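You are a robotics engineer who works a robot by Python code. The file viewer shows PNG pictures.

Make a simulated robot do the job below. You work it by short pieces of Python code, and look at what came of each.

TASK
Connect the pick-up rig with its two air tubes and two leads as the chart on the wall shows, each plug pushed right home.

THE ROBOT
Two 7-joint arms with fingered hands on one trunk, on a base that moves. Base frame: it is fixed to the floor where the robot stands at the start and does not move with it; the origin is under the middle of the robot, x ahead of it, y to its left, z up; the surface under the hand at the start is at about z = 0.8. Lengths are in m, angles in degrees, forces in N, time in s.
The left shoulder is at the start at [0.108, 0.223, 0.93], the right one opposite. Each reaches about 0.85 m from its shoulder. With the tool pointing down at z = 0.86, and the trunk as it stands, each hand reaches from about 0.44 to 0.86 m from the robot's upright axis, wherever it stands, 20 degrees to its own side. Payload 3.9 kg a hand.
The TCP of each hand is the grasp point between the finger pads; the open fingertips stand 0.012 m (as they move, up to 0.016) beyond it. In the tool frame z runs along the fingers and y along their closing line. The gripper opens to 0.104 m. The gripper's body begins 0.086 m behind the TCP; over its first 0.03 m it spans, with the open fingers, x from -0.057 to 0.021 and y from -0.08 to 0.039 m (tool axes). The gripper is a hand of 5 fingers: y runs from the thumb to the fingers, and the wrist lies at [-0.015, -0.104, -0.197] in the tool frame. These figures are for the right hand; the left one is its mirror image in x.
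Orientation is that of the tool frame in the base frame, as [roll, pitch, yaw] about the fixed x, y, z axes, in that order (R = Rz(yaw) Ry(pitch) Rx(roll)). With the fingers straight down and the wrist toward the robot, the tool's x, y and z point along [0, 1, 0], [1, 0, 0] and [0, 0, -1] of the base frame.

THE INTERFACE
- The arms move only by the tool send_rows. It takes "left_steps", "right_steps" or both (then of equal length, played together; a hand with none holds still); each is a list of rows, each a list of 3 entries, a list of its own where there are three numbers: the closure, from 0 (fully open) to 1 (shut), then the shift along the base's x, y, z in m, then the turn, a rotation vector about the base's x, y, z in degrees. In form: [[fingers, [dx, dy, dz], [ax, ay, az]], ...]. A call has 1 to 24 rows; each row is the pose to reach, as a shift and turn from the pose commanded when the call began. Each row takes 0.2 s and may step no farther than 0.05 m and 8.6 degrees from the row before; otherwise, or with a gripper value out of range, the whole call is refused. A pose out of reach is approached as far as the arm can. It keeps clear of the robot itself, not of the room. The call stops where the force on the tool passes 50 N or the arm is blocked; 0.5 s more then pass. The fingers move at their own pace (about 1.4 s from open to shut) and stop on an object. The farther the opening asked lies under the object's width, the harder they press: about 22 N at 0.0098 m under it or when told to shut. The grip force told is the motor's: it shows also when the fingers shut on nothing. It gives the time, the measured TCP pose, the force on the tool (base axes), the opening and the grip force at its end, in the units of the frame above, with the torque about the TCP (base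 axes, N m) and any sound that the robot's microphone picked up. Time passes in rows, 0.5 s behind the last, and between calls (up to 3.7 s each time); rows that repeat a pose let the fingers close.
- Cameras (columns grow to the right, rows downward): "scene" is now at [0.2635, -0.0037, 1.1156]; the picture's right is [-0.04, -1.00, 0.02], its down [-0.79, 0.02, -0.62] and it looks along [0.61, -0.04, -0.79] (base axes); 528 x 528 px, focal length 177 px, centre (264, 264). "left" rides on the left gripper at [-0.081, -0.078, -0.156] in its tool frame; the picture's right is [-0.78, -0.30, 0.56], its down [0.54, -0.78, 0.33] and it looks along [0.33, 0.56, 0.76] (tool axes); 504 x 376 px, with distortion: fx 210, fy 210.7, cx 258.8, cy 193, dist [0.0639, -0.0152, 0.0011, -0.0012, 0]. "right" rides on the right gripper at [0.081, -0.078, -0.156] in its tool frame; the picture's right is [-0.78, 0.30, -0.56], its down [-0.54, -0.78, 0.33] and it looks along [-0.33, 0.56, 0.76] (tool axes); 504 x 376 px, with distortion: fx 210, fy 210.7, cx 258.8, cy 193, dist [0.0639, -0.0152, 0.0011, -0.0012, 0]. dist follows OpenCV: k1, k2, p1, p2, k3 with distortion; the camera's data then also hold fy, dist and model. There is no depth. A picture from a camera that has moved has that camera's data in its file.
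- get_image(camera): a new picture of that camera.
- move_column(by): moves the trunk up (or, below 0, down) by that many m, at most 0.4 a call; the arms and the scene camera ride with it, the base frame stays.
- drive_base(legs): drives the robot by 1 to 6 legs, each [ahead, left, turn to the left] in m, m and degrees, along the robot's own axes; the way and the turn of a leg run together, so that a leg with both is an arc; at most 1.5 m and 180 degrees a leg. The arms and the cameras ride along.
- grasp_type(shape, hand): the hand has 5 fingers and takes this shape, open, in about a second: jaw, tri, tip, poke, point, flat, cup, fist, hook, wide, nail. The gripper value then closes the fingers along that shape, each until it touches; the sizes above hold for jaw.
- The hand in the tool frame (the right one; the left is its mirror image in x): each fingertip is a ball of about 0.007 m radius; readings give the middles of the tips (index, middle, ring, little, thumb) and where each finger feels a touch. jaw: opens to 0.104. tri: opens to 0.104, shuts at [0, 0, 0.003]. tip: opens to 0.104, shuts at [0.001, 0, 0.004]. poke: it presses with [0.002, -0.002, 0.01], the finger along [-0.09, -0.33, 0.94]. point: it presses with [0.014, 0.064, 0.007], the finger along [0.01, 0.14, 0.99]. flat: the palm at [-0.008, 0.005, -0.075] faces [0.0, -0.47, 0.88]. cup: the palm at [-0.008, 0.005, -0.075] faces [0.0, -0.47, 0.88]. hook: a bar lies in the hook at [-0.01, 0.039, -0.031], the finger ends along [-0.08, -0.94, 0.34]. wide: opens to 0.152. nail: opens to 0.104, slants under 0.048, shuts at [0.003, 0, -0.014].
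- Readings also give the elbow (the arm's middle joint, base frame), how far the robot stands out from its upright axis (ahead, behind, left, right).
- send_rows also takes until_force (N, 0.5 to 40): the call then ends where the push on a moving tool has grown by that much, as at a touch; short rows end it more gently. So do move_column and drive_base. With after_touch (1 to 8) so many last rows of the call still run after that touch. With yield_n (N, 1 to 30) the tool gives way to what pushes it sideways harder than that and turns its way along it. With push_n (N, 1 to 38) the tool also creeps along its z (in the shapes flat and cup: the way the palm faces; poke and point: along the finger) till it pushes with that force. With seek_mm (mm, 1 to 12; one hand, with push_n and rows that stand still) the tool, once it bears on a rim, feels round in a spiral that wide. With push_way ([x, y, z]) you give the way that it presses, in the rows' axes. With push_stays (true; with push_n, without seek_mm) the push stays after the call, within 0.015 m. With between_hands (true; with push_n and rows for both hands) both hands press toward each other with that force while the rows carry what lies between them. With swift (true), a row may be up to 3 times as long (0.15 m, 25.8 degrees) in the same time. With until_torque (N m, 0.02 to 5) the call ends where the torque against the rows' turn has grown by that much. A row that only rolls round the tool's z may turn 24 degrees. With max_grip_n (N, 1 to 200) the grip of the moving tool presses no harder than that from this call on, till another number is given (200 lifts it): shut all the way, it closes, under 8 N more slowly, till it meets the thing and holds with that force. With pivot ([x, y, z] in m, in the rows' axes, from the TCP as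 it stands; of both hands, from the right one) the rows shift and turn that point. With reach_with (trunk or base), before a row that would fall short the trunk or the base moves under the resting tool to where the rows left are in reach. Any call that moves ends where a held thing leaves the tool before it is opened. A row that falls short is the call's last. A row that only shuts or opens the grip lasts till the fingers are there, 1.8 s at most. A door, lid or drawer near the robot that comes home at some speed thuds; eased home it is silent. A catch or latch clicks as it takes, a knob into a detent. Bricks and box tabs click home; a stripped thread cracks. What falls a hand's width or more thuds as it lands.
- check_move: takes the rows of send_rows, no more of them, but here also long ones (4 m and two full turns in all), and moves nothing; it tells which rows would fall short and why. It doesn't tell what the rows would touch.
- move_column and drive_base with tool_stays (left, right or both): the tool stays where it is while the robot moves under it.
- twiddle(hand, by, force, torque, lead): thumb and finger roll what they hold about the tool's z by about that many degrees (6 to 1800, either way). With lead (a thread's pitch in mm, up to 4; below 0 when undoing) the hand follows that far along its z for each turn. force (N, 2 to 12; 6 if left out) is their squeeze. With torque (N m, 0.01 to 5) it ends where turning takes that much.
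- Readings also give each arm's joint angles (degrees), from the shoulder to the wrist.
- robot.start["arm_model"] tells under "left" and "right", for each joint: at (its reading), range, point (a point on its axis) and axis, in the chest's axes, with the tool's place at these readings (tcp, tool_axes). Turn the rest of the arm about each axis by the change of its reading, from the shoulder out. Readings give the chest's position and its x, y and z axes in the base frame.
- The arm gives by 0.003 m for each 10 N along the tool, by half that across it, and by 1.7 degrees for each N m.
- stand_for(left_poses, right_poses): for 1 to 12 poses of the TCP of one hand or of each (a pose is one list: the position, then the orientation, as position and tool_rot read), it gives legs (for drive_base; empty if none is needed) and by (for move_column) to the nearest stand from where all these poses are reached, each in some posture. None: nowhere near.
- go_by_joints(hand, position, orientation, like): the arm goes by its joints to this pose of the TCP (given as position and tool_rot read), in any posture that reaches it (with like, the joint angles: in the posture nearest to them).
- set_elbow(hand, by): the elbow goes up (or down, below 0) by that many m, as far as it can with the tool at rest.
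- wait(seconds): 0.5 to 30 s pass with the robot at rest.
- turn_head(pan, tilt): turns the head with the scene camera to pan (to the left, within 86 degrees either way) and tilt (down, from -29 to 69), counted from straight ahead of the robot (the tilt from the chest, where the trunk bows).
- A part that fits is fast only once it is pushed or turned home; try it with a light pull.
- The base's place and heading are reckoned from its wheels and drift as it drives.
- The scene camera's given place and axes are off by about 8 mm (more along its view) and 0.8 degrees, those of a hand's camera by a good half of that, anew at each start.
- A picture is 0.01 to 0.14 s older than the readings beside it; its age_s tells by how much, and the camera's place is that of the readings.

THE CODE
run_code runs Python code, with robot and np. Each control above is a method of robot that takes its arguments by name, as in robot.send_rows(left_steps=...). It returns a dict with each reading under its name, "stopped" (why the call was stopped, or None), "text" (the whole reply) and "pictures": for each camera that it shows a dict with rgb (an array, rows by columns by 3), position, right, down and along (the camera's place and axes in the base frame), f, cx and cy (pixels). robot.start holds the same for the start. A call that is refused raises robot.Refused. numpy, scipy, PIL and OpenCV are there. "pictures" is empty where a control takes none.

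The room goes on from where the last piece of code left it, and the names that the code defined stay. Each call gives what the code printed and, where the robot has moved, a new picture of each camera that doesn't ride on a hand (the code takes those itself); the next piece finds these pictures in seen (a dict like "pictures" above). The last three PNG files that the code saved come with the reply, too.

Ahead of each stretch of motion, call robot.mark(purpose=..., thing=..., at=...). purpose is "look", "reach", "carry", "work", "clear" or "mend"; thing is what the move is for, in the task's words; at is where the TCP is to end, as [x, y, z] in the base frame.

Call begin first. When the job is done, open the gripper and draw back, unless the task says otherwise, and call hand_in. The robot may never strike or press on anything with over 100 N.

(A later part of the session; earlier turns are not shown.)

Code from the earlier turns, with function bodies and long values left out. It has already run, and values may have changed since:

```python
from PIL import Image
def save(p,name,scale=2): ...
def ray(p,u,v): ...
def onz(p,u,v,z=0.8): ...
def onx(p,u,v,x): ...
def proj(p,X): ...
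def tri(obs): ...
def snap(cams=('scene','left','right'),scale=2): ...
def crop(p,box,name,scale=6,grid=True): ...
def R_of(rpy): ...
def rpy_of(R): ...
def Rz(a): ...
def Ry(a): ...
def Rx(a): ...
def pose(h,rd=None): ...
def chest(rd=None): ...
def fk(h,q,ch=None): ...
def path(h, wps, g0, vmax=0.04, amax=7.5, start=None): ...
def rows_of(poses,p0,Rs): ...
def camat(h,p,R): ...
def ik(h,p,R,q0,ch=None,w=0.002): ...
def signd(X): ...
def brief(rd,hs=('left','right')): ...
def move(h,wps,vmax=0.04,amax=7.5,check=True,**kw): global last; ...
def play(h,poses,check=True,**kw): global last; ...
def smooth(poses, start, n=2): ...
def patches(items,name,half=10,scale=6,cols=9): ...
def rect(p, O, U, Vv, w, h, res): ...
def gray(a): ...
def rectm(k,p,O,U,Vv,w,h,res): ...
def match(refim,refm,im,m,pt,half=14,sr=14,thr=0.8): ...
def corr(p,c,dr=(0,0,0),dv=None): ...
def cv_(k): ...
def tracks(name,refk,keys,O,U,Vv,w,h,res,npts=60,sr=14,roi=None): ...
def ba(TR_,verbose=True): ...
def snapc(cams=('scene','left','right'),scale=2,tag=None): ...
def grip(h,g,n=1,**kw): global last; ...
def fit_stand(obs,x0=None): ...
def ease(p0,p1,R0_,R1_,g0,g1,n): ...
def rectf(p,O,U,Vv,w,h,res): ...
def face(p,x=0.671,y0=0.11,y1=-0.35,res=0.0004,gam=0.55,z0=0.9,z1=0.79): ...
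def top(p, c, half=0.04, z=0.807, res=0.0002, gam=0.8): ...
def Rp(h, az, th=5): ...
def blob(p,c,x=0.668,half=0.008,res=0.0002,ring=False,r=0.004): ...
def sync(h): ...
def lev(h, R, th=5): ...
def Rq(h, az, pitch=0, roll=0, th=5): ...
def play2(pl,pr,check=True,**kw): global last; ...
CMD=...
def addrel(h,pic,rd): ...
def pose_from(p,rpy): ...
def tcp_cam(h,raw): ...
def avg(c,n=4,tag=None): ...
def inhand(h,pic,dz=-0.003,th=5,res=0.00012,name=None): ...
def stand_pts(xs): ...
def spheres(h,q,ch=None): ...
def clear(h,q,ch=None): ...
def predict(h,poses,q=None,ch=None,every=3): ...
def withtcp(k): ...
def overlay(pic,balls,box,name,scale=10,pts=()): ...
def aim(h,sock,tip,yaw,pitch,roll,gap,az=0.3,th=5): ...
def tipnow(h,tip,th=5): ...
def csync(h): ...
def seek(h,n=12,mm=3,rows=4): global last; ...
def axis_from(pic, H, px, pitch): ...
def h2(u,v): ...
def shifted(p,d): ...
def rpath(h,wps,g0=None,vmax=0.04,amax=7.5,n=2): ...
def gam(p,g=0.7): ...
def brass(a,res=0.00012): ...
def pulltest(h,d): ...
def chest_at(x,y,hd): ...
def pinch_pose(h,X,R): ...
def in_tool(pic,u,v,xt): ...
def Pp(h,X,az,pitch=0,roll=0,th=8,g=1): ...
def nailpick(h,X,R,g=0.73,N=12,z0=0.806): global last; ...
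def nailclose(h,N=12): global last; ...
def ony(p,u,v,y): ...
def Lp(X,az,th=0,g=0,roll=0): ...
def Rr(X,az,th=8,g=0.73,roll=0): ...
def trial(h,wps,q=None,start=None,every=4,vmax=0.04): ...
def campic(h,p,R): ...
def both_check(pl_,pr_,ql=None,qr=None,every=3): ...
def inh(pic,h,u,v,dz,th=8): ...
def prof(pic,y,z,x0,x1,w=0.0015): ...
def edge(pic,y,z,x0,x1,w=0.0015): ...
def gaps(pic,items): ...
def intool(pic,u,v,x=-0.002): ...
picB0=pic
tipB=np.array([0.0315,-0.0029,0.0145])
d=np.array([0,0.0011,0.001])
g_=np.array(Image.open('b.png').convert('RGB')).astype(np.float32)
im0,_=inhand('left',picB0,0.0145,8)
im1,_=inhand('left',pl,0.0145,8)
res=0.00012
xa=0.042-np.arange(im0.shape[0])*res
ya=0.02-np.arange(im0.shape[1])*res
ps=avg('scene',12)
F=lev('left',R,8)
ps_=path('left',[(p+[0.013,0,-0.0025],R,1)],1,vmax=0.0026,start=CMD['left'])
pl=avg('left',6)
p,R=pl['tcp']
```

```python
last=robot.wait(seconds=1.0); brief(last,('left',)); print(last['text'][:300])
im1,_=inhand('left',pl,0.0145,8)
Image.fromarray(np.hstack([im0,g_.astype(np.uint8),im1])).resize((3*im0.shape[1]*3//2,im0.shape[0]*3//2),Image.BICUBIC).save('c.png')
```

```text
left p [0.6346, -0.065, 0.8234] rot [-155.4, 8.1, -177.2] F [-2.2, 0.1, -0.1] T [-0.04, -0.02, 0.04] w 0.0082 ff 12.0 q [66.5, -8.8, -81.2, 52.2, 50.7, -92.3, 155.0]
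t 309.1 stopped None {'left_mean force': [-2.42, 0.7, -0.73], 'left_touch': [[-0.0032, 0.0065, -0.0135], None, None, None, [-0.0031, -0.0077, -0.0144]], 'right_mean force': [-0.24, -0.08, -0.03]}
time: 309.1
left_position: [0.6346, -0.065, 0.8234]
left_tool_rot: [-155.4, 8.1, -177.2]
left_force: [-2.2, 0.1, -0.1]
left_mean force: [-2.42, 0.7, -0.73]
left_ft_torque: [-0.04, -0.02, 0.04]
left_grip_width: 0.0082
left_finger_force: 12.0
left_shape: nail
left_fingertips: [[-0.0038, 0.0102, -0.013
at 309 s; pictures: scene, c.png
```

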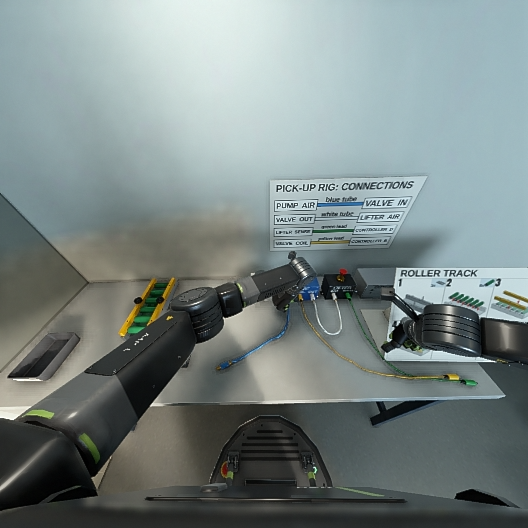

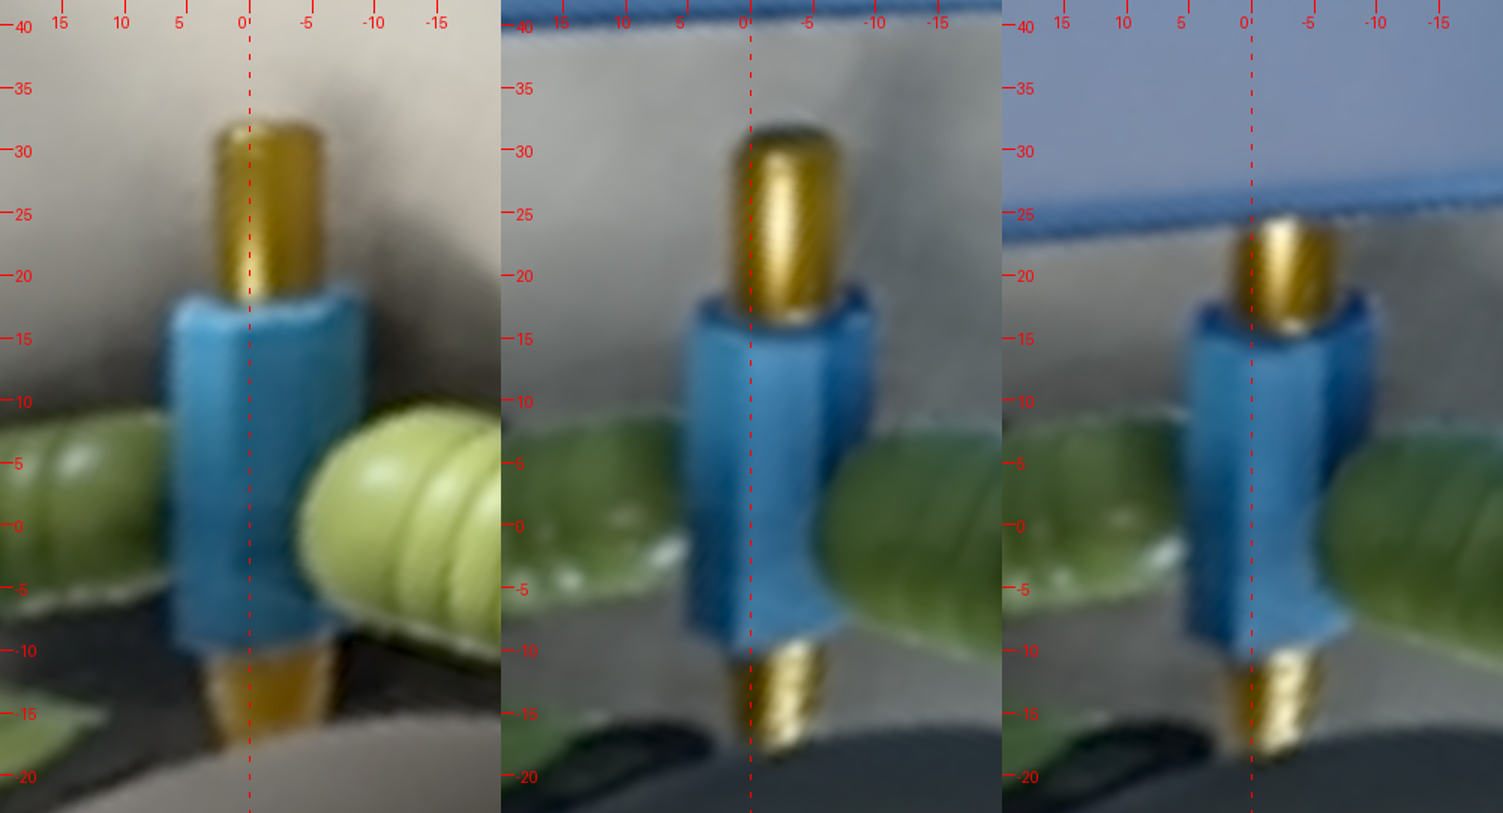

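```python
p,R=pl['tcp']; CMD['left']=(p,R)
play('left',[(p+[-0.002,0,0],R,1),(p+[-0.0025,-0.0003,-0.0035],R,1)],check=False)
ps_=path('left',[(p+[0.012,-0.0003,-0.0035],R,1)],1,vmax=0.0025,start=CMD['left'])
play('left',ps_,until_force=5,check=False)
pl=avg('left',6); p,R=pl['tcp']; print('tip',p+lev('left',R,8)@tipB)
Image.fromarray(top(pl,(0.65,-0.08),half=0.05,z=0.840,res=0.00012)).save('a.png')
```

```text
left p [0.6338, -0.0637, 0.8196] rot [-155.4, 8.2, -177.2] F [0.6, -0.1, 0.7] T [0.01, -0.01, 0.0] w 0.0083 ff 11.7 q [67.8, -8.5, -84.9, 52.6, 54.1, -90.7, 156.6]
t 310.0 stopped None {'left_touch': [[-0.0031, 0.0063, -0.0143], None, None, None, [-0.0032, -0.008, -0.0152]], "left joints allow a turn about the tool's z of": [230.0, -40.0]}
left p [0.6374, -0.0635, 0.8192] rot [-155.4, 8.1, -177.2] F [-2.5, -0.3, 0.8] T [-0.01, -0.09, 0.01] w 0.0083 ff 11.9 q [68.0, -9.1, -84.6, 50.7, 54.1, -90.2, 155.5]
t 311.5 stopped stopped in row 5 (left hand): the force on the tool changed by as much as was asked; the commanded pose now lies on the row's line, as far along as the tool got {'left_touch': [[-0.0026, 0.0052, -0.0136], None, None, None, [-0.0034, -0.0087, -0.0146]], "left joints allow a turn about the tool's z of": [230.0, -30.0], 'stopped in row 5 (left hand)': "the force on the tool changed by as much as was asked; the commanded pose now lies on the row's line, as far along as the tool got"}
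tip [ 0.6693 -0.062   0.8337]
at 312 s; pictures: scene, a.png
```

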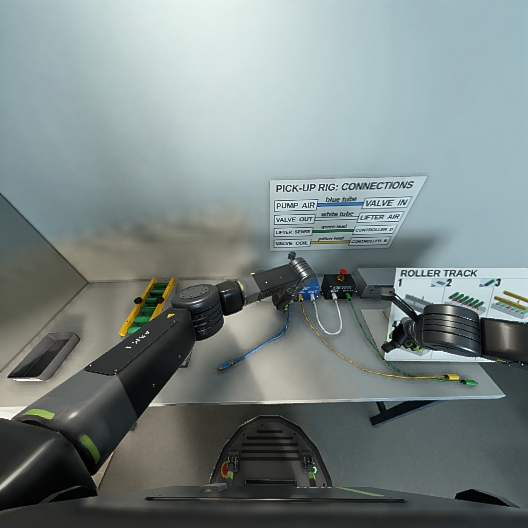

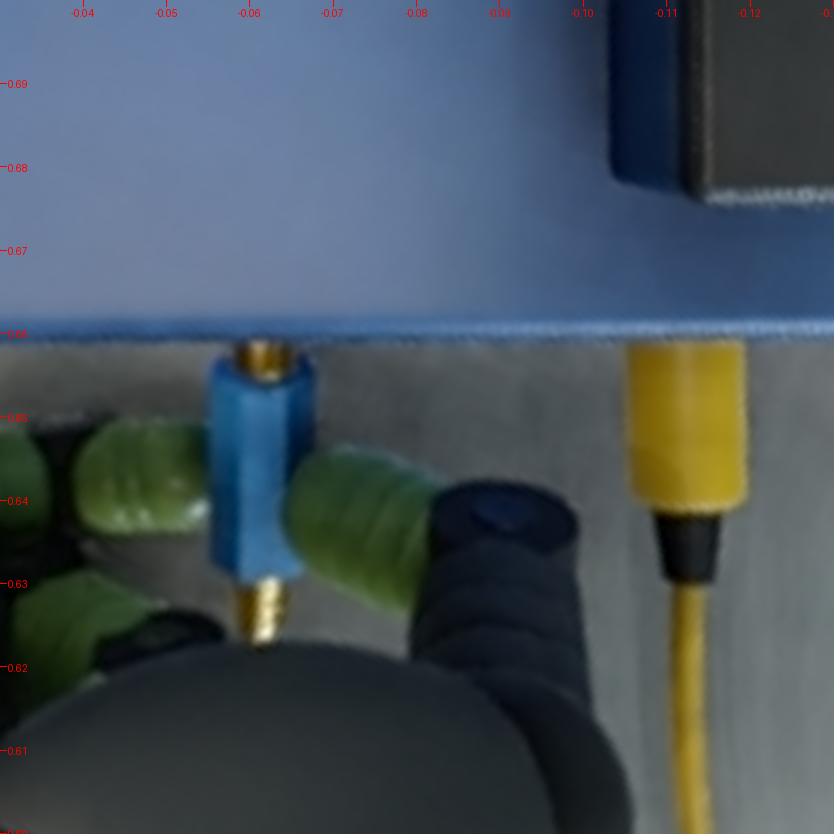

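```python
p,R=pl['tcp']; CMD['left']=(p,R)
ps_=[(p+np.array(d),R,1) for d in((0.0007,0,0.0015),(0.0015,0,0.003),(0.003,0,0.0045),(0.005,0,0.0055),(0.0075,0,0.0058),(0.010,0,0.0058),(0.0125,0,0.0058))]
play('left',ps_,until_force=7,check=False)
pl=avg('left',6); p,R=pl['tcp']; print('tip',p+lev('left',R,8)@tipB)
Image.fromarray(top(pl,(0.65,-0.08),half=0.05,z=0.840,res=0.00012)).save('a.png')
```

```text
left p [0.6422, -0.0642, 0.8255] rot [-155.5, 7.9, -177.2] F [-2.1, -0.1, -0.3] T [-0.04, 0.01, -0.01] w 0.0086 ff 11.9 q [68.6, -9.9, -84.0, 48.8, 54.2, -90.4, 154.2]
t 313.4 stopped stopped in row 7 (left hand): the force on the tool changed by as much as was asked; the commanded pose now lies on the row's line, as far along as the tool got {'left_touch': [[-0.0032, 0.0065, -0.0142], None, None, None, [-0.0031, -0.0077, -0.0147]], "left joints allow a turn about the tool's z of": [220.0, -30.0], 'stopped in row 7 (left hand)': "the force on the tool changed by as much as was asked; the commanded pose now lies on the row's line, as far along as the tool got"}
tip [ 0.6759 -0.0616  0.8394]
at 313 s; pictures: scene, a.png
```

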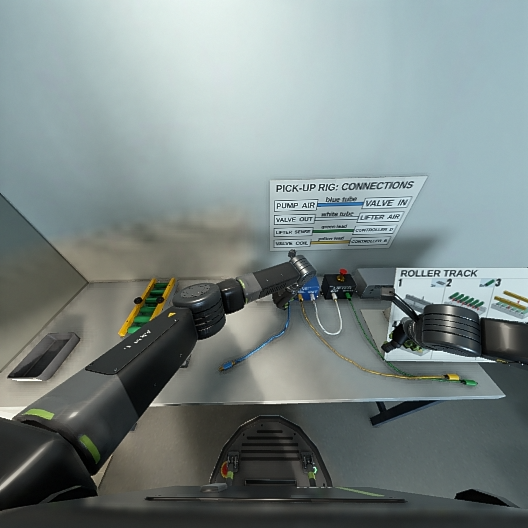

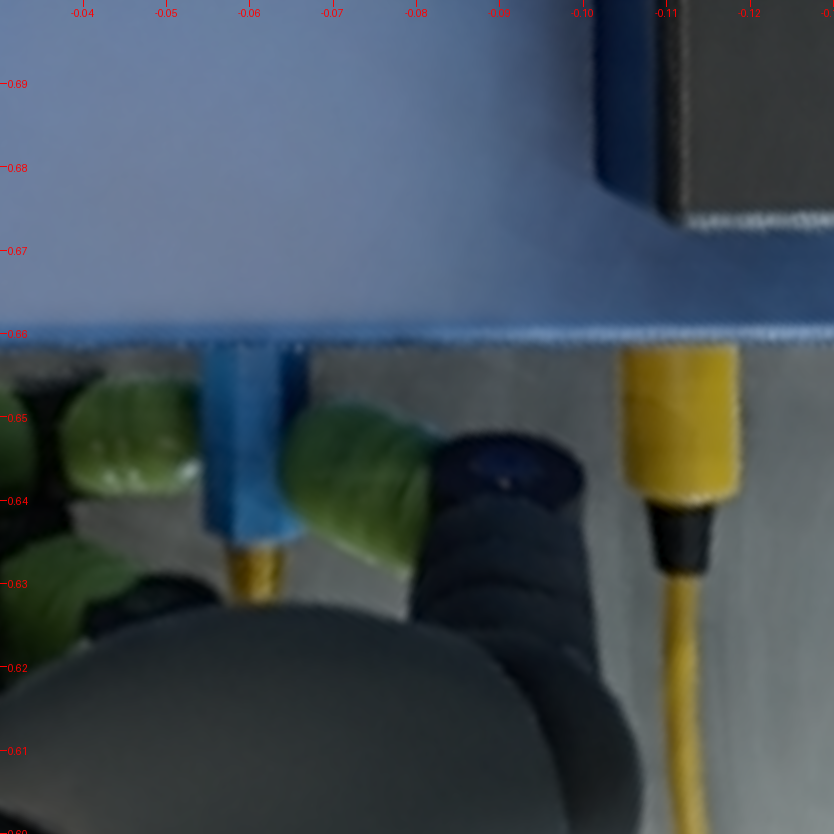

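```python
p,R=pl['tcp']; CMD['left']=(p,R)
d=np.array([-0.001,-0.0007,0.0003])
ps_=path('left',[(p+d+[0.002,0,0],R,1),(p+d+[0.0195,0,0],R,1)],1,vmax=0.0032,start=CMD['left'])
play('left',ps_,until_force=25,max_grip_n=200,check=False)
pl=avg('left',6); p,R=pl['tcp']; print('tip',p+lev('left',R,8)@tipB,CMD['left'][0])
Image.fromarray(top(pl,(0.65,-0.08),half=0.05,z=0.840,res=0.00012)).save('a.png')
```

```text
left p [0.6524, -0.0668, 0.8264] rot [-155.6, 7.6, -177.0] F [-22.0, 4.5, 0.9] T [-0.06, -0.23, 0.26] w 0.0079 ff 22.0 q [69.2, -12.6, -83.2, 42.0, 54.4, -88.8, 150.6]
t 315.2 stopped None {'left_touch': [[-0.0034, 0.0069, -0.0144], None, None, None, [0.0001, -0.0071, -0.0159]], "left joints allow a turn about the tool's z of": [210.0, -10.0], 'heard': 'snap'}
tip [ 0.684  -0.0634  0.842 ] [ 0.663  -0.0653  0.825 ]
at 315 s; pictures: scene, a.png
```

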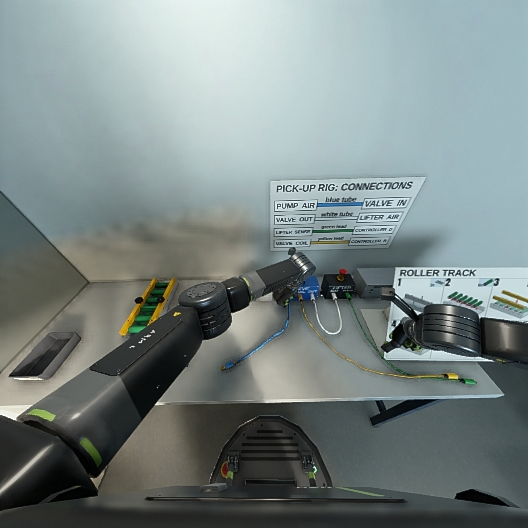

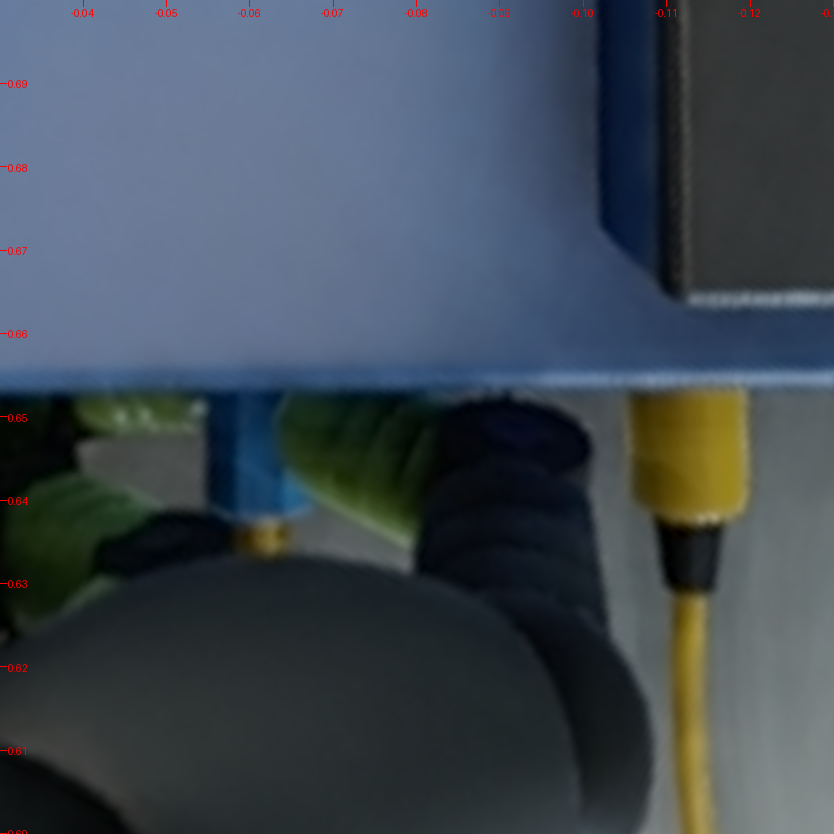

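```python
robot.mark(purpose='work',thing='light pull on blue plug in VALVE IN',at=list(map(float,CMD['left'][0]-[0.016,0,0])))
p,R=CMD['left']; d=0.0158
play('left',[(p+[-d*0.35,0,0],R,1),(p+[-d*0.7,0,0],R,1)]+[(p+[-d,0,0],R,1)]*3,check=False)
pl=avg('left',2)
Image.fromarray(top(pl,(0.65,-0.08),half=0.05,z=0.840,res=0.00012)).save('a.png')
```

```text
left p [0.6498, -0.0663, 0.8261] rot [-155.6, 7.9, -177.2] F [5.7, 0.0, -0.9] T [-0.01, 0.11, -0.08] w 0.0074 ff 22.1 q [68.7, -10.5, -83.1, 47.3, 53.6, -90.3, 153.1]
t 316.4 stopped None {'left_mean force': [4.42, -0.76, 0.07], 'left_touch': [[-0.0032, 0.0055, -0.0139], None, None, None, [-0.0021, -0.0082, -0.0148]], 'right_mean force': [0.41, 0.04, 0.33], "left joints allow a turn about the tool's z of": [220.0, -20.0]}
at 316 s; pictures: scene, a.png
```

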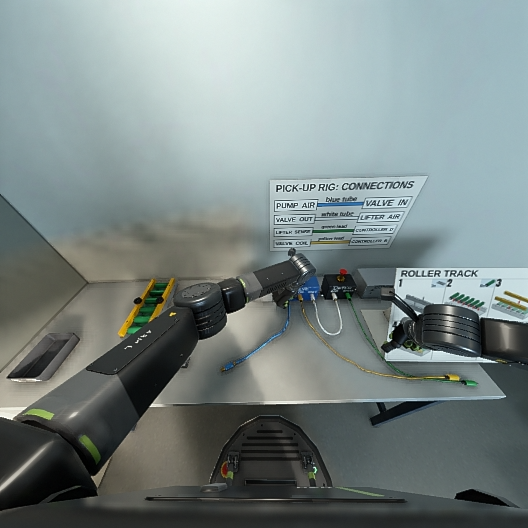

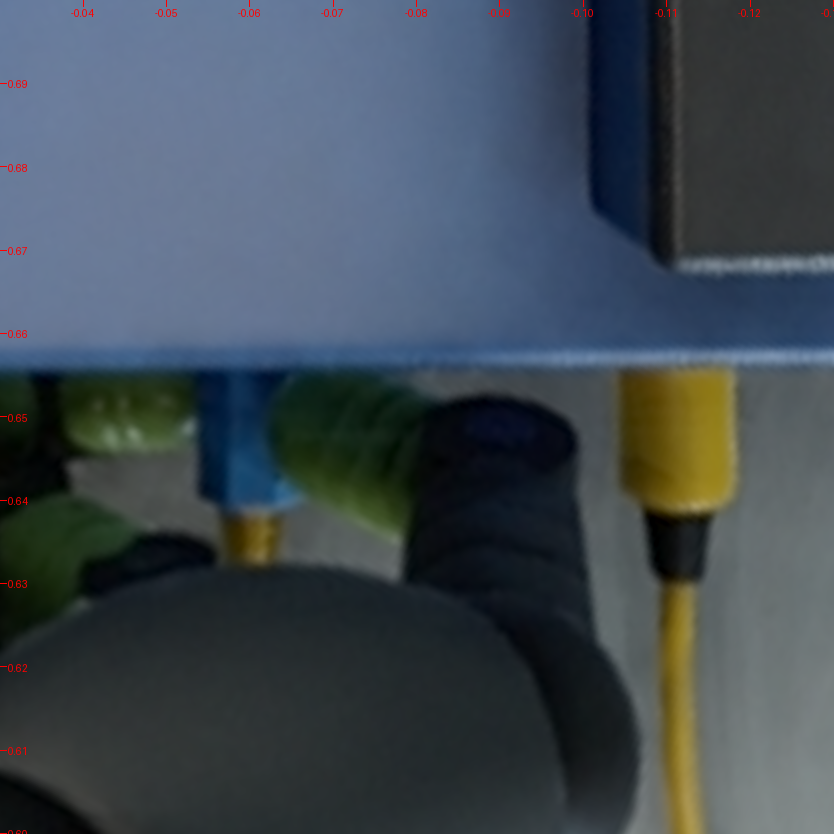

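```python
p,R=CMD['left']
robot.mark(purpose='clear',thing='blue plug in VALVE IN',at=[0.46,0.38,0.97])
p1=p+[0.003,-0.0005,0]; up=-R[:,2]
ps_=[(p1,R,0.88),(p1,R,0.77),(p1,R,0.77)]
wl=[(p1+up*0.015+[-0.003,0,0.018],R,0.77),Lp((0.59,0.02,0.905),345,8,0.73,-20),Lp((0.535,0.17,0.94),300,8,0.73,-12),Lp((0.485,0.30,0.96),245,8,0.73,-4),Lp((0.46,0.38,0.97),192,8,0.73)]
psL=ps_+smooth(path('left',wl,0.77,vmax=0.03,amax=8,start=(p1,R)),(p1,R)); print(len(psL))
predict('left',psL,every=3)
play('left',psL[:13])
ps=avg('scene',8); crop(ps,(180,280,330,400),'s.png',7); pl=avg('left',4); save(pl,'l.png',2)
```

```text
29
0 [ 0.65  -0.066  0.825] [ 69. -12. -83.  45.  54. -89. 152.] 0.0 0.0 elb [0.43 0.16 1.09] {'pump': (0.01, 'hand'), 'cyl': (0.032, 'hand'), 'valve': (0.006, 'hand'), 'cube': (0.024, 'hand')}
3 [ 0.647 -0.062  0.841] [ 70.  -9. -82.  49.  54. -92. 153.] 0.0 0.0 elb [0.43 0.17 1.1 ] {'pump': (0.011, 'hand'), 'cyl': (0.033, 'hand'), 'valve': (0.018, 'hand'), 'cube': (0.028, 'hand')}
6 [ 0.618 -0.02   0.881] [  72.    2.  -82.   72.   56. -100.  154.] 0.0 0.0 elb [0.45 0.24 1.1 ] {}
9 [0.581 0.045 0.91 ] [  74.   17.  -84.   95.   57. -103.  147.] 0.0 0.0 elb [0.44 0.32 1.12] {}
12 [0.553 0.12  0.928] [ 77.  34. -87. 113.  55. -97. 127.] 0.0 0.0 elb [0.41 0.41 1.14] {}
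15 [0.528 0.188 0.943] [ 79.  52. -88. 126.  53. -84. 102.] 0.0 0.0 elb [0.35 0.49 1.17] {}
18 [0.506 0.244 0.951] [ 80.  70. -89. 130.  57. -65.  70.] 0.0 0.0 elb [0.27 0.55 1.19] {}
21 [0.486 0.297 0.959] [ 80.  84. -89. 127.  77. -49.  25.] 0.0 0.0 elb [0.19 0.57 1.2 ] {}
24 [0.474 0.334 0.964] [ 80.  87. -88. 117. 106. -52. -22.] 0.0 0.0 elb [0.18 0.57 1.2 ] {}
27 [0.464 0.369 0.969] [ 80.  85. -87. 106. 122. -66. -56.] 0.0 0.0 elb [0.18 0.57 1.2 ] {}
28 [0.46 0.38 0.97] [ 80.  84. -86. 103. 124. -72. -65.] 0.0 0.0 elb [0.19 0.57 1.2 ] {}
left p [0.5518, 0.121, 0.9268] rot [-164.9, 8.6, 136.9] F [-0.2, 0.3, 0.2] T [0.03, 0.02, 0.03] w 0.0276 ff 0.0 q [80.0, 33.7, -90.5, 113.6, 56.6, -94.5, 129.1]
t 320.2 stopped None {"left joints allow a turn about the tool's z of": [90.0, -60.0]}
at 320 s; pictures: scene, s.png, l.png
```

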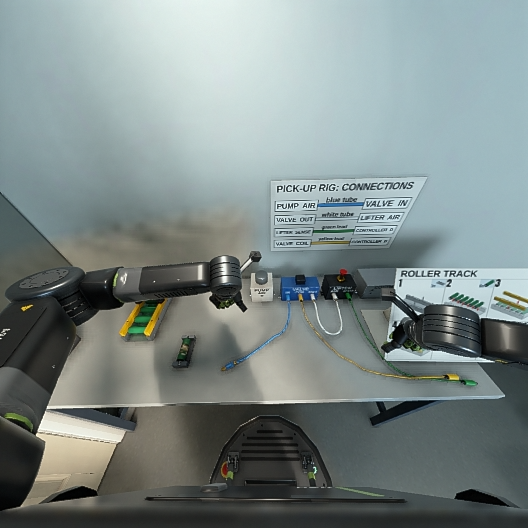

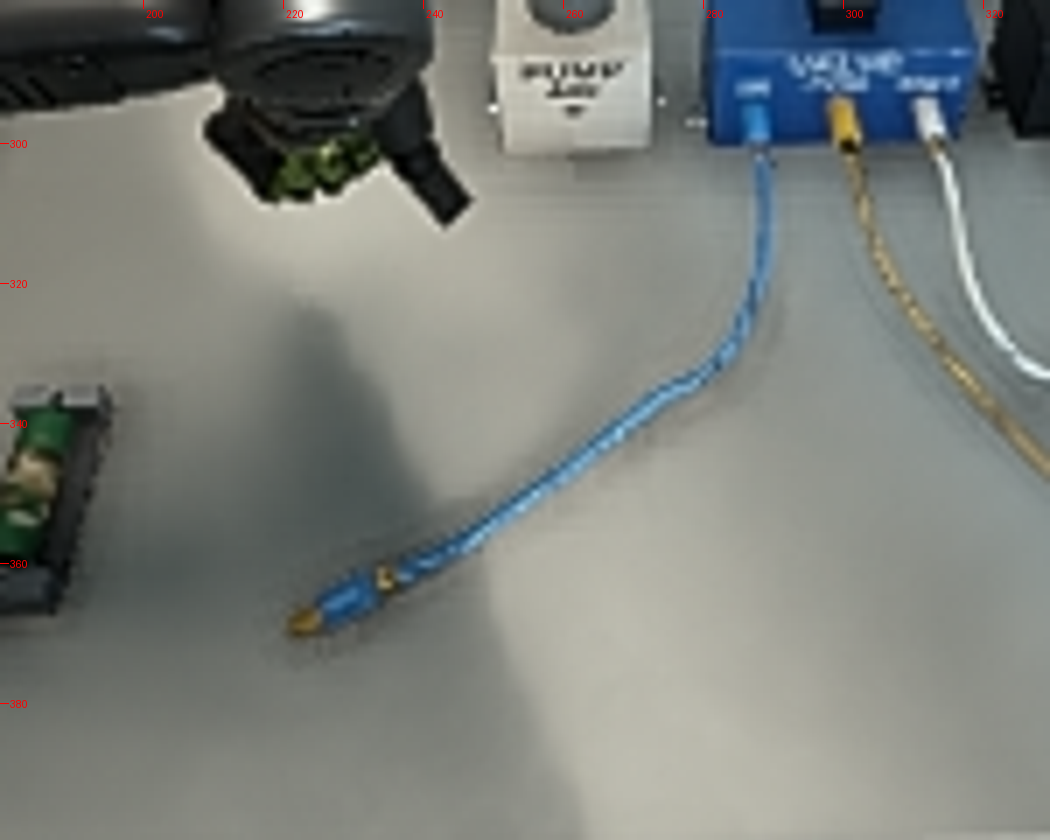

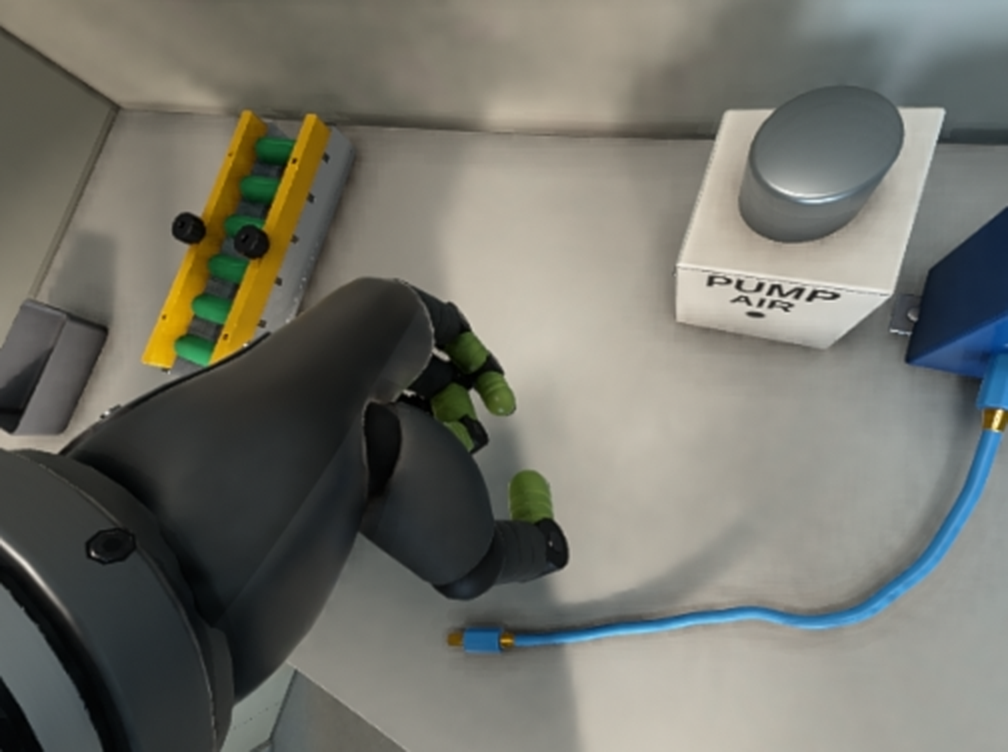

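```python
t_=onz(pl,224,319.5,0.807); f_=onz(pl,257,320,0.807); c_=onz(pl,241,320.5,0.807); azb=np.degrees(np.arctan2(*(t_-f_)[1::-1])); print(t_,f_,c_,azb)
csync('right')
w=[Rr((0.455,-0.16,0.90),55,roll=10),Rr((0.45,0.0,0.885),90,roll=5),Rr((0.43,0.11,0.86),115),Rr((c_[0]+0.003,c_[1]-0.002,0.83),azb)]
prB=[(CMD['right'][0],CMD['right'][1],0.73)]*1+rpath('right',w,vmax=0.035)
print(len(prB),len(psL[13:]))
both_check(psL[13:],prB,every=3)
q=np.array(last['right_joint angles'])
for p_,R_,g_ in prB: q,_,_=ik('right',p_,R_,q)
Rg=Rq('right',azb,0,0,8)
w2=[(pinch_pose('right',c_,Rg),Rg,1),Pp('right',(0.44,0.15,0.84),115),Pp('right',(0.50,0.125,0.855),70,0,5),Pp('right',(0.555,0.075,0.86),25,0,10),Pp('right',(0.62,0.046,0.84),0,0,14),Pp('right',(0.66,0.046,0.84),0,0,14)]
predict('right',path('right',w2,1,start=prB[-1][:2]),q=q,every=3)
```

```text
[0.4043 0.1705 0.807 ] [0.4256 0.1254 0.807 ] [0.4146 0.1464 0.807 ] 115.22888994337295
17 16
0 d 0.264 ('cam', 'cam') L [ 81.  39. -91. 118.  56. -92. 121.] 0.0 {} R [ 103.   82. -126.  138. -134.   76.  -61.] 0.0 {'stand': (0.037, 'hand')}
3 d 0.224 ('cam', 'cam') L [ 83.  58. -93. 128.  53. -76.  94.] 0.0 {} R [  98.   62. -123.  139. -135.   79.  -49.] 0.0 {}
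6 d 0.21 ('cam', 'cam') L [ 84.  75. -94. 130.  62. -57.  57.] 0.0 {} R [  95.   44. -120.  137. -137.   81.  -46.] 0.0 {}
9 d 0.214 ('cam', 'cam') L [ 85.  85. -94. 124.  87. -48.   9.] 0.0 {} R [  92.   28. -119.  132. -141.   78.  -53.] 0.0 {}
12 d 0.218 ('upper', 'cam') L [ 84.  87. -93. 114. 113. -55. -34.] 0.0 {} R [  90.   15. -119.  125. -146.   71.  -62.] 0.0 {}
15 d 0.194 ('upper', 'cam') L [ 84.  84. -91. 103. 125. -71. -65.] 0.0 {} R [  86.    4. -121.  116. -151.   66.  -67.] 0.0 {}
16 d 0.195 ('upper', 'cam') L [ 84.  84. -91. 103. 125. -71. -65.] 0.0 {} R [  83.    1. -121.  113. -152.   66.  -66.] 0.0 {}
0 [0.415 0.146 0.792] [  79.   -1. -124.  108. -157.   64.  -65.] 0.0 0.0 elb [ 0.45 -0.18  1.13] {'table': (0.009, 'hand')}
3 [0.449 0.146 0.827] [  83.    0. -120.  108. -149.   66.  -65.] 0.0 0.0 elb [ 0.45 -0.19  1.16] {}
6 [0.474 0.135 0.834] [  81.   -1. -115.  104. -142.   77.  -56.] 0.0 0.0 elb [ 0.45 -0.18  1.15] {}
9 [0.498 0.125 0.84 ] [  80.   -2. -110.   97. -135.   86.  -48.] 0.0 0.0 elb [ 0.45 -0.17  1.14] {}
12 [0.522 0.104 0.842] [  77.   -2. -106.   92. -130.   93.  -38.] 0.0 0.0 elb [ 0.45 -0.17  1.13] {}
15 [0.545 0.084 0.844] [  76.   -2. -102.   84. -125.   98.  -29.] 0.0 0.0 elb [ 0.44 -0.17  1.12] {}
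18 [0.586 0.063 0.835] [  73.   -2.  -97.   72. -122.   98.  -23.] 0.0 0.0 elb [ 0.44 -0.17  1.11] {}
21 [0.659 0.05  0.825] [  73.  -10.  -94.   45. -120.   93.  -29.] 0.0 0.0 elb [ 0.43 -0.13  1.11] {'pump': (-0.004, 'hand'), 'cyl': (0.009, 'hand'), 'valve': (0.022, 'hand')}
at 320 s; pictures: none, as the robot has not moved
```

```python
robot.mark(purpose='reach',thing='other blue tube plug',at=[float(c_[0]),float(c_[1]),0.793])
play2(psL[13:],prB)
pr=avg('right',6); save(pr,'r.png',2); pl=avg('left',4); save(pl,'l.png',2)
Image.fromarray(top(pr,(0.413,0.148),half=0.05,z=0.807,res=0.00012)).save('a.png')
```

```text
left p [0.4579, 0.3811, 0.9691] rot [-180.0, 8.1, 11.8] F [0.0, 0.3, -0.4] T [-0.02, -0.02, 0.01] w 0.0276 ff 0.1 q [82.1, 84.8, -88.3, 104.3, 124.1, -71.5, -63.5]
right p [0.4169, 0.1449, 0.8304] rot [-179.7, -8.0, 114.7] F [-0.2, -0.5, -0.2] T [-0.04, 0.03, 0.01] w 0.0274 ff 0.1 q [81.9, 1.8, -119.3, 113.6, -152.5, 67.8, -68.0]
t 324.8 stopped None {"left joints allow a turn about the tool's z of": [140.0, -200.0], "right joints allow a turn about the tool's z of": [320.0, -110.0]}
at 325 s; pictures: scene, r.png, l.png, a.png
```

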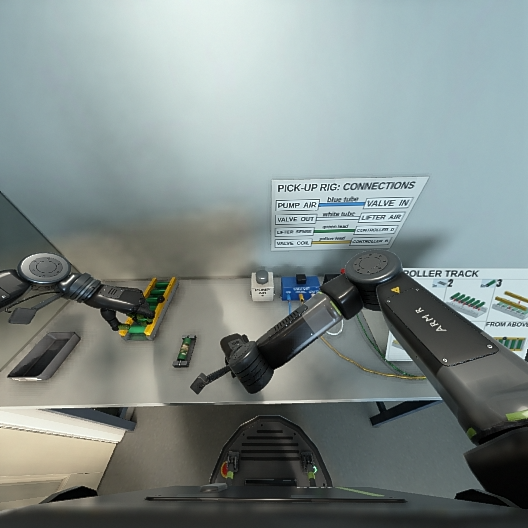

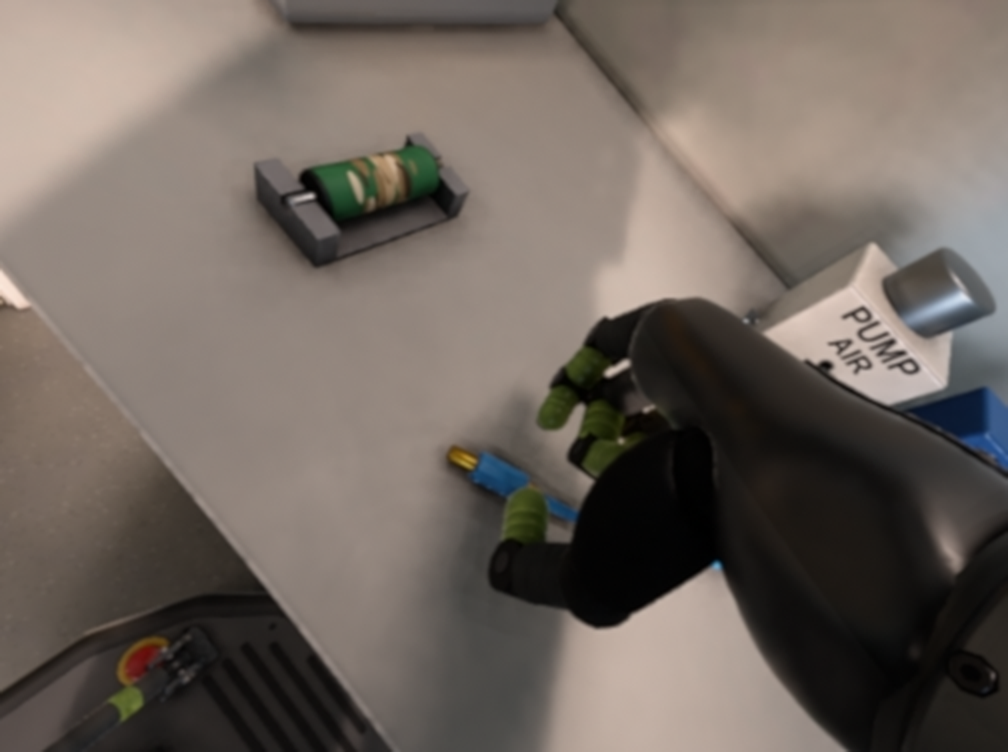

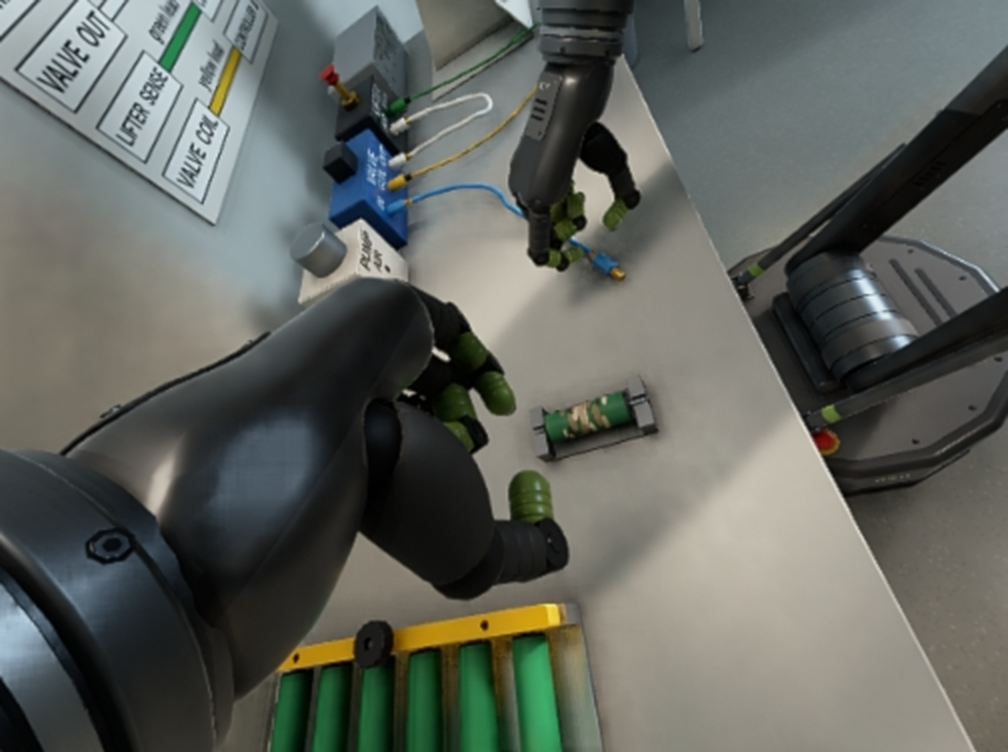

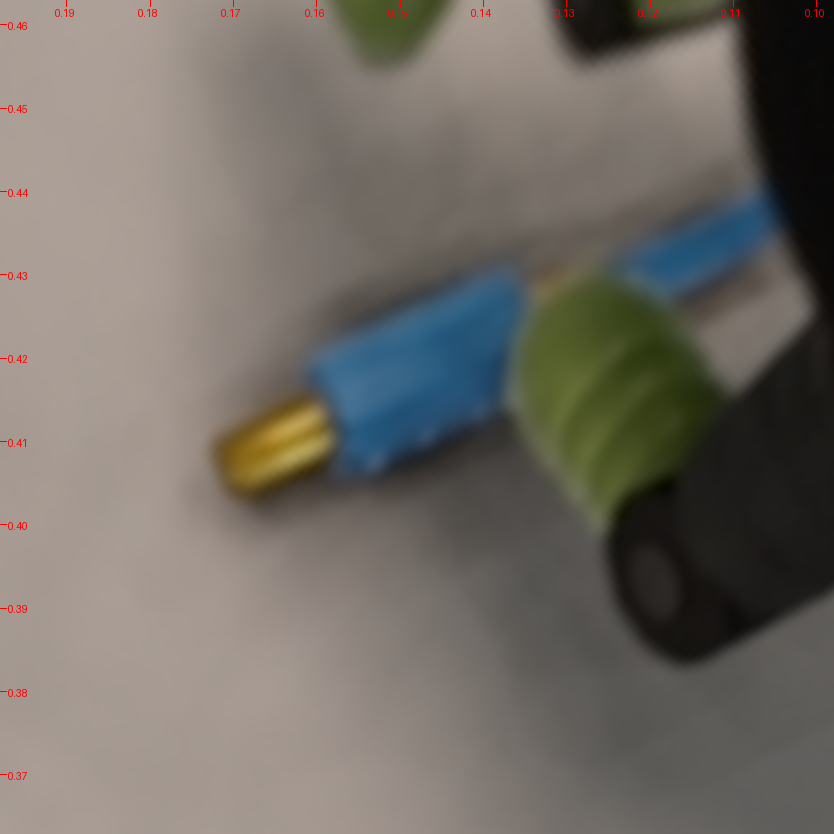

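```python
CMD['right']=pr['tcp']
pic=nailpick('right',(0.4192,0.1432),Rq('right',114.7,0,0,8))
if pic is not None:
    inhand('right',pic,0.0145,8,name='b.png'); print(pic['tcp'][0])
```

```text
right p [0.4152, 0.1436, 0.8013] rot [-179.7, -8.0, 114.7] F [-0.8, 0.6, 0.4] T [-0.01, 0.03, -0.01] w 0.0274 ff 0.1 q [78.5, 1.5, -122.0, 110.6, -156.5, 66.3, -67.1]
t 325.7 stopped None {"right joints allow a turn about the tool's z of": [330.0, -110.0]}
right p [0.4184, 0.1445, 0.7935] rot [-179.8, -7.9, 114.8] F [0.7, 0.4, 1.1] T [0.03, -0.03, -0.01] w 0.0275 ff 0.0 q [77.6, 1.3, -122.4, 109.2, -157.2, 65.5, -67.2]
t 327.0 stopped stopped in row 4 (right hand): the force on the tool changed by as much as was asked; the commanded pose now lies on the row's line, as far along as the tool got {'right_touch': [[0.0012, 0.0209, -0.0078], None, None, None, None], "right joints allow a turn about the tool's z of": [330.0, -100.0], 'stopped in row 4 (right hand)': "the force on the tool changed by as much as was asked; the commanded pose now lies on the row's line, as far along as the tool got"}
[0.4188 0.1436 0.7934]
at 327 s; pictures: scene, b.png
```

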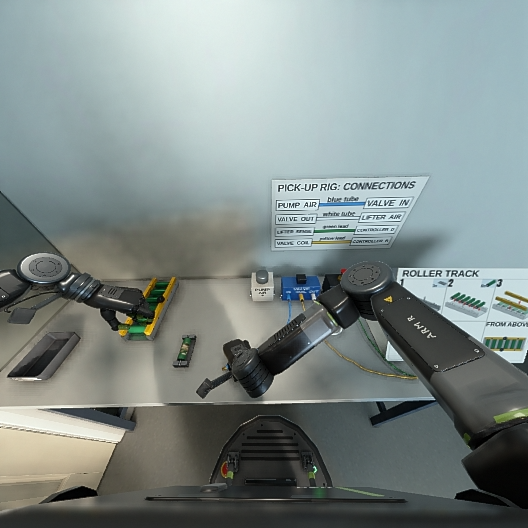

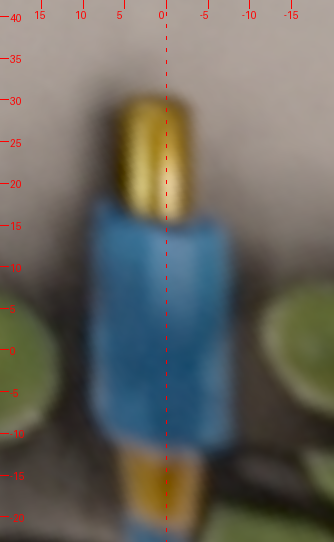

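```python
pic=nailclose('right',12); picB1=pic
p,R=CMD['right']
w=[(p+[0.003,-0.001,0.016],R,1),Pp('right',(0.455,0.14,0.84),100,0,2),Pp('right',(0.515,0.115,0.85),60,0,7),Pp('right',(0.562,0.062,0.853),15,0,12)]
ps_=rpath('right',w,vmax=0.018,amax=6.5); print(len(ps_))
print(proj(pl,[(0.592,0.07,0.853)]))
if last['right_grip_width']>0.004:
    robot.mark(purpose='carry',thing='blue tube plug to PUMP AIR',at=[0.623,0.046,0.826])
    play('right',ps_)
pr=avg('right',8); save(pr,'r.png',2); pl=avg('left',10)
p,R=pr['tcp']; F=lev('right',R,8); u,v=proj(pl,p+F@[0.01,0.002,0.0145])[0]
crop(pl,(int(u)-30,int(v)-25,int(u)+30,int(v)+25),'a.png',15)
crop(pr,(228,203,302,255),'b.png',12)
print(proj(pl,[p+F@[0.030,0.002,0.0145],p+F@[-0.019,0.002,0.0145],[0.6666,0.0448,0.84]]))
```

```text
right p [0.4171, 0.1438, 0.792] rot [-179.8, -8.0, 114.8] F [-1.2, -0.4, 2.9] T [0.01, -0.02, 0.01] w 0.0079 ff 11.9 q [77.5, 1.3, -122.4, 109.1, -157.4, 65.5, -67.2]
t 329.4 stopped None {'left_mean force': [-0.23, 0.21, 0.32], 'right_mean force': [-0.38, -0.55, 3.4], 'right_touch': [[0.0042, 0.0058, -0.0125], None, None, None, [0.0039, -0.0081, -0.0148]], "right joints allow a turn about the tool's z of": [330.0, -100.0]}
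[[0.0046, 0.0104, -0.0138], [-0.0098, -0.0037, -0.057], [-0.0246, -0.0061, -0.0646], [-0.0365, -0.0065, -0.0697], [0.0031, -0.013, -0.0162]]
18
[[214.7917 126.1619]]
right p [0.5572, 0.0634, 0.8388] rot [-168.0, -7.8, 13.3] F [-0.4, 0.9, 0.3] T [0.01, 0.01, 0.02] w 0.0065 ff 11.9 q [71.7, 0.6, -95.2, 81.1, -124.5, 102.6, -20.2]
t 334.1 stopped None {'right_touch': [[0.0043, 0.0051, -0.0129], None, None, None, [0.0037, -0.0081, -0.0151]], "right joints allow a turn about the tool's z of": [250.0, -200.0]}
[[216.3836 126.2475]
 [233.9266 113.2646]
 [193.037  134.7099]]
at 334 s; pictures: scene, r.png, a.png, b.png
```

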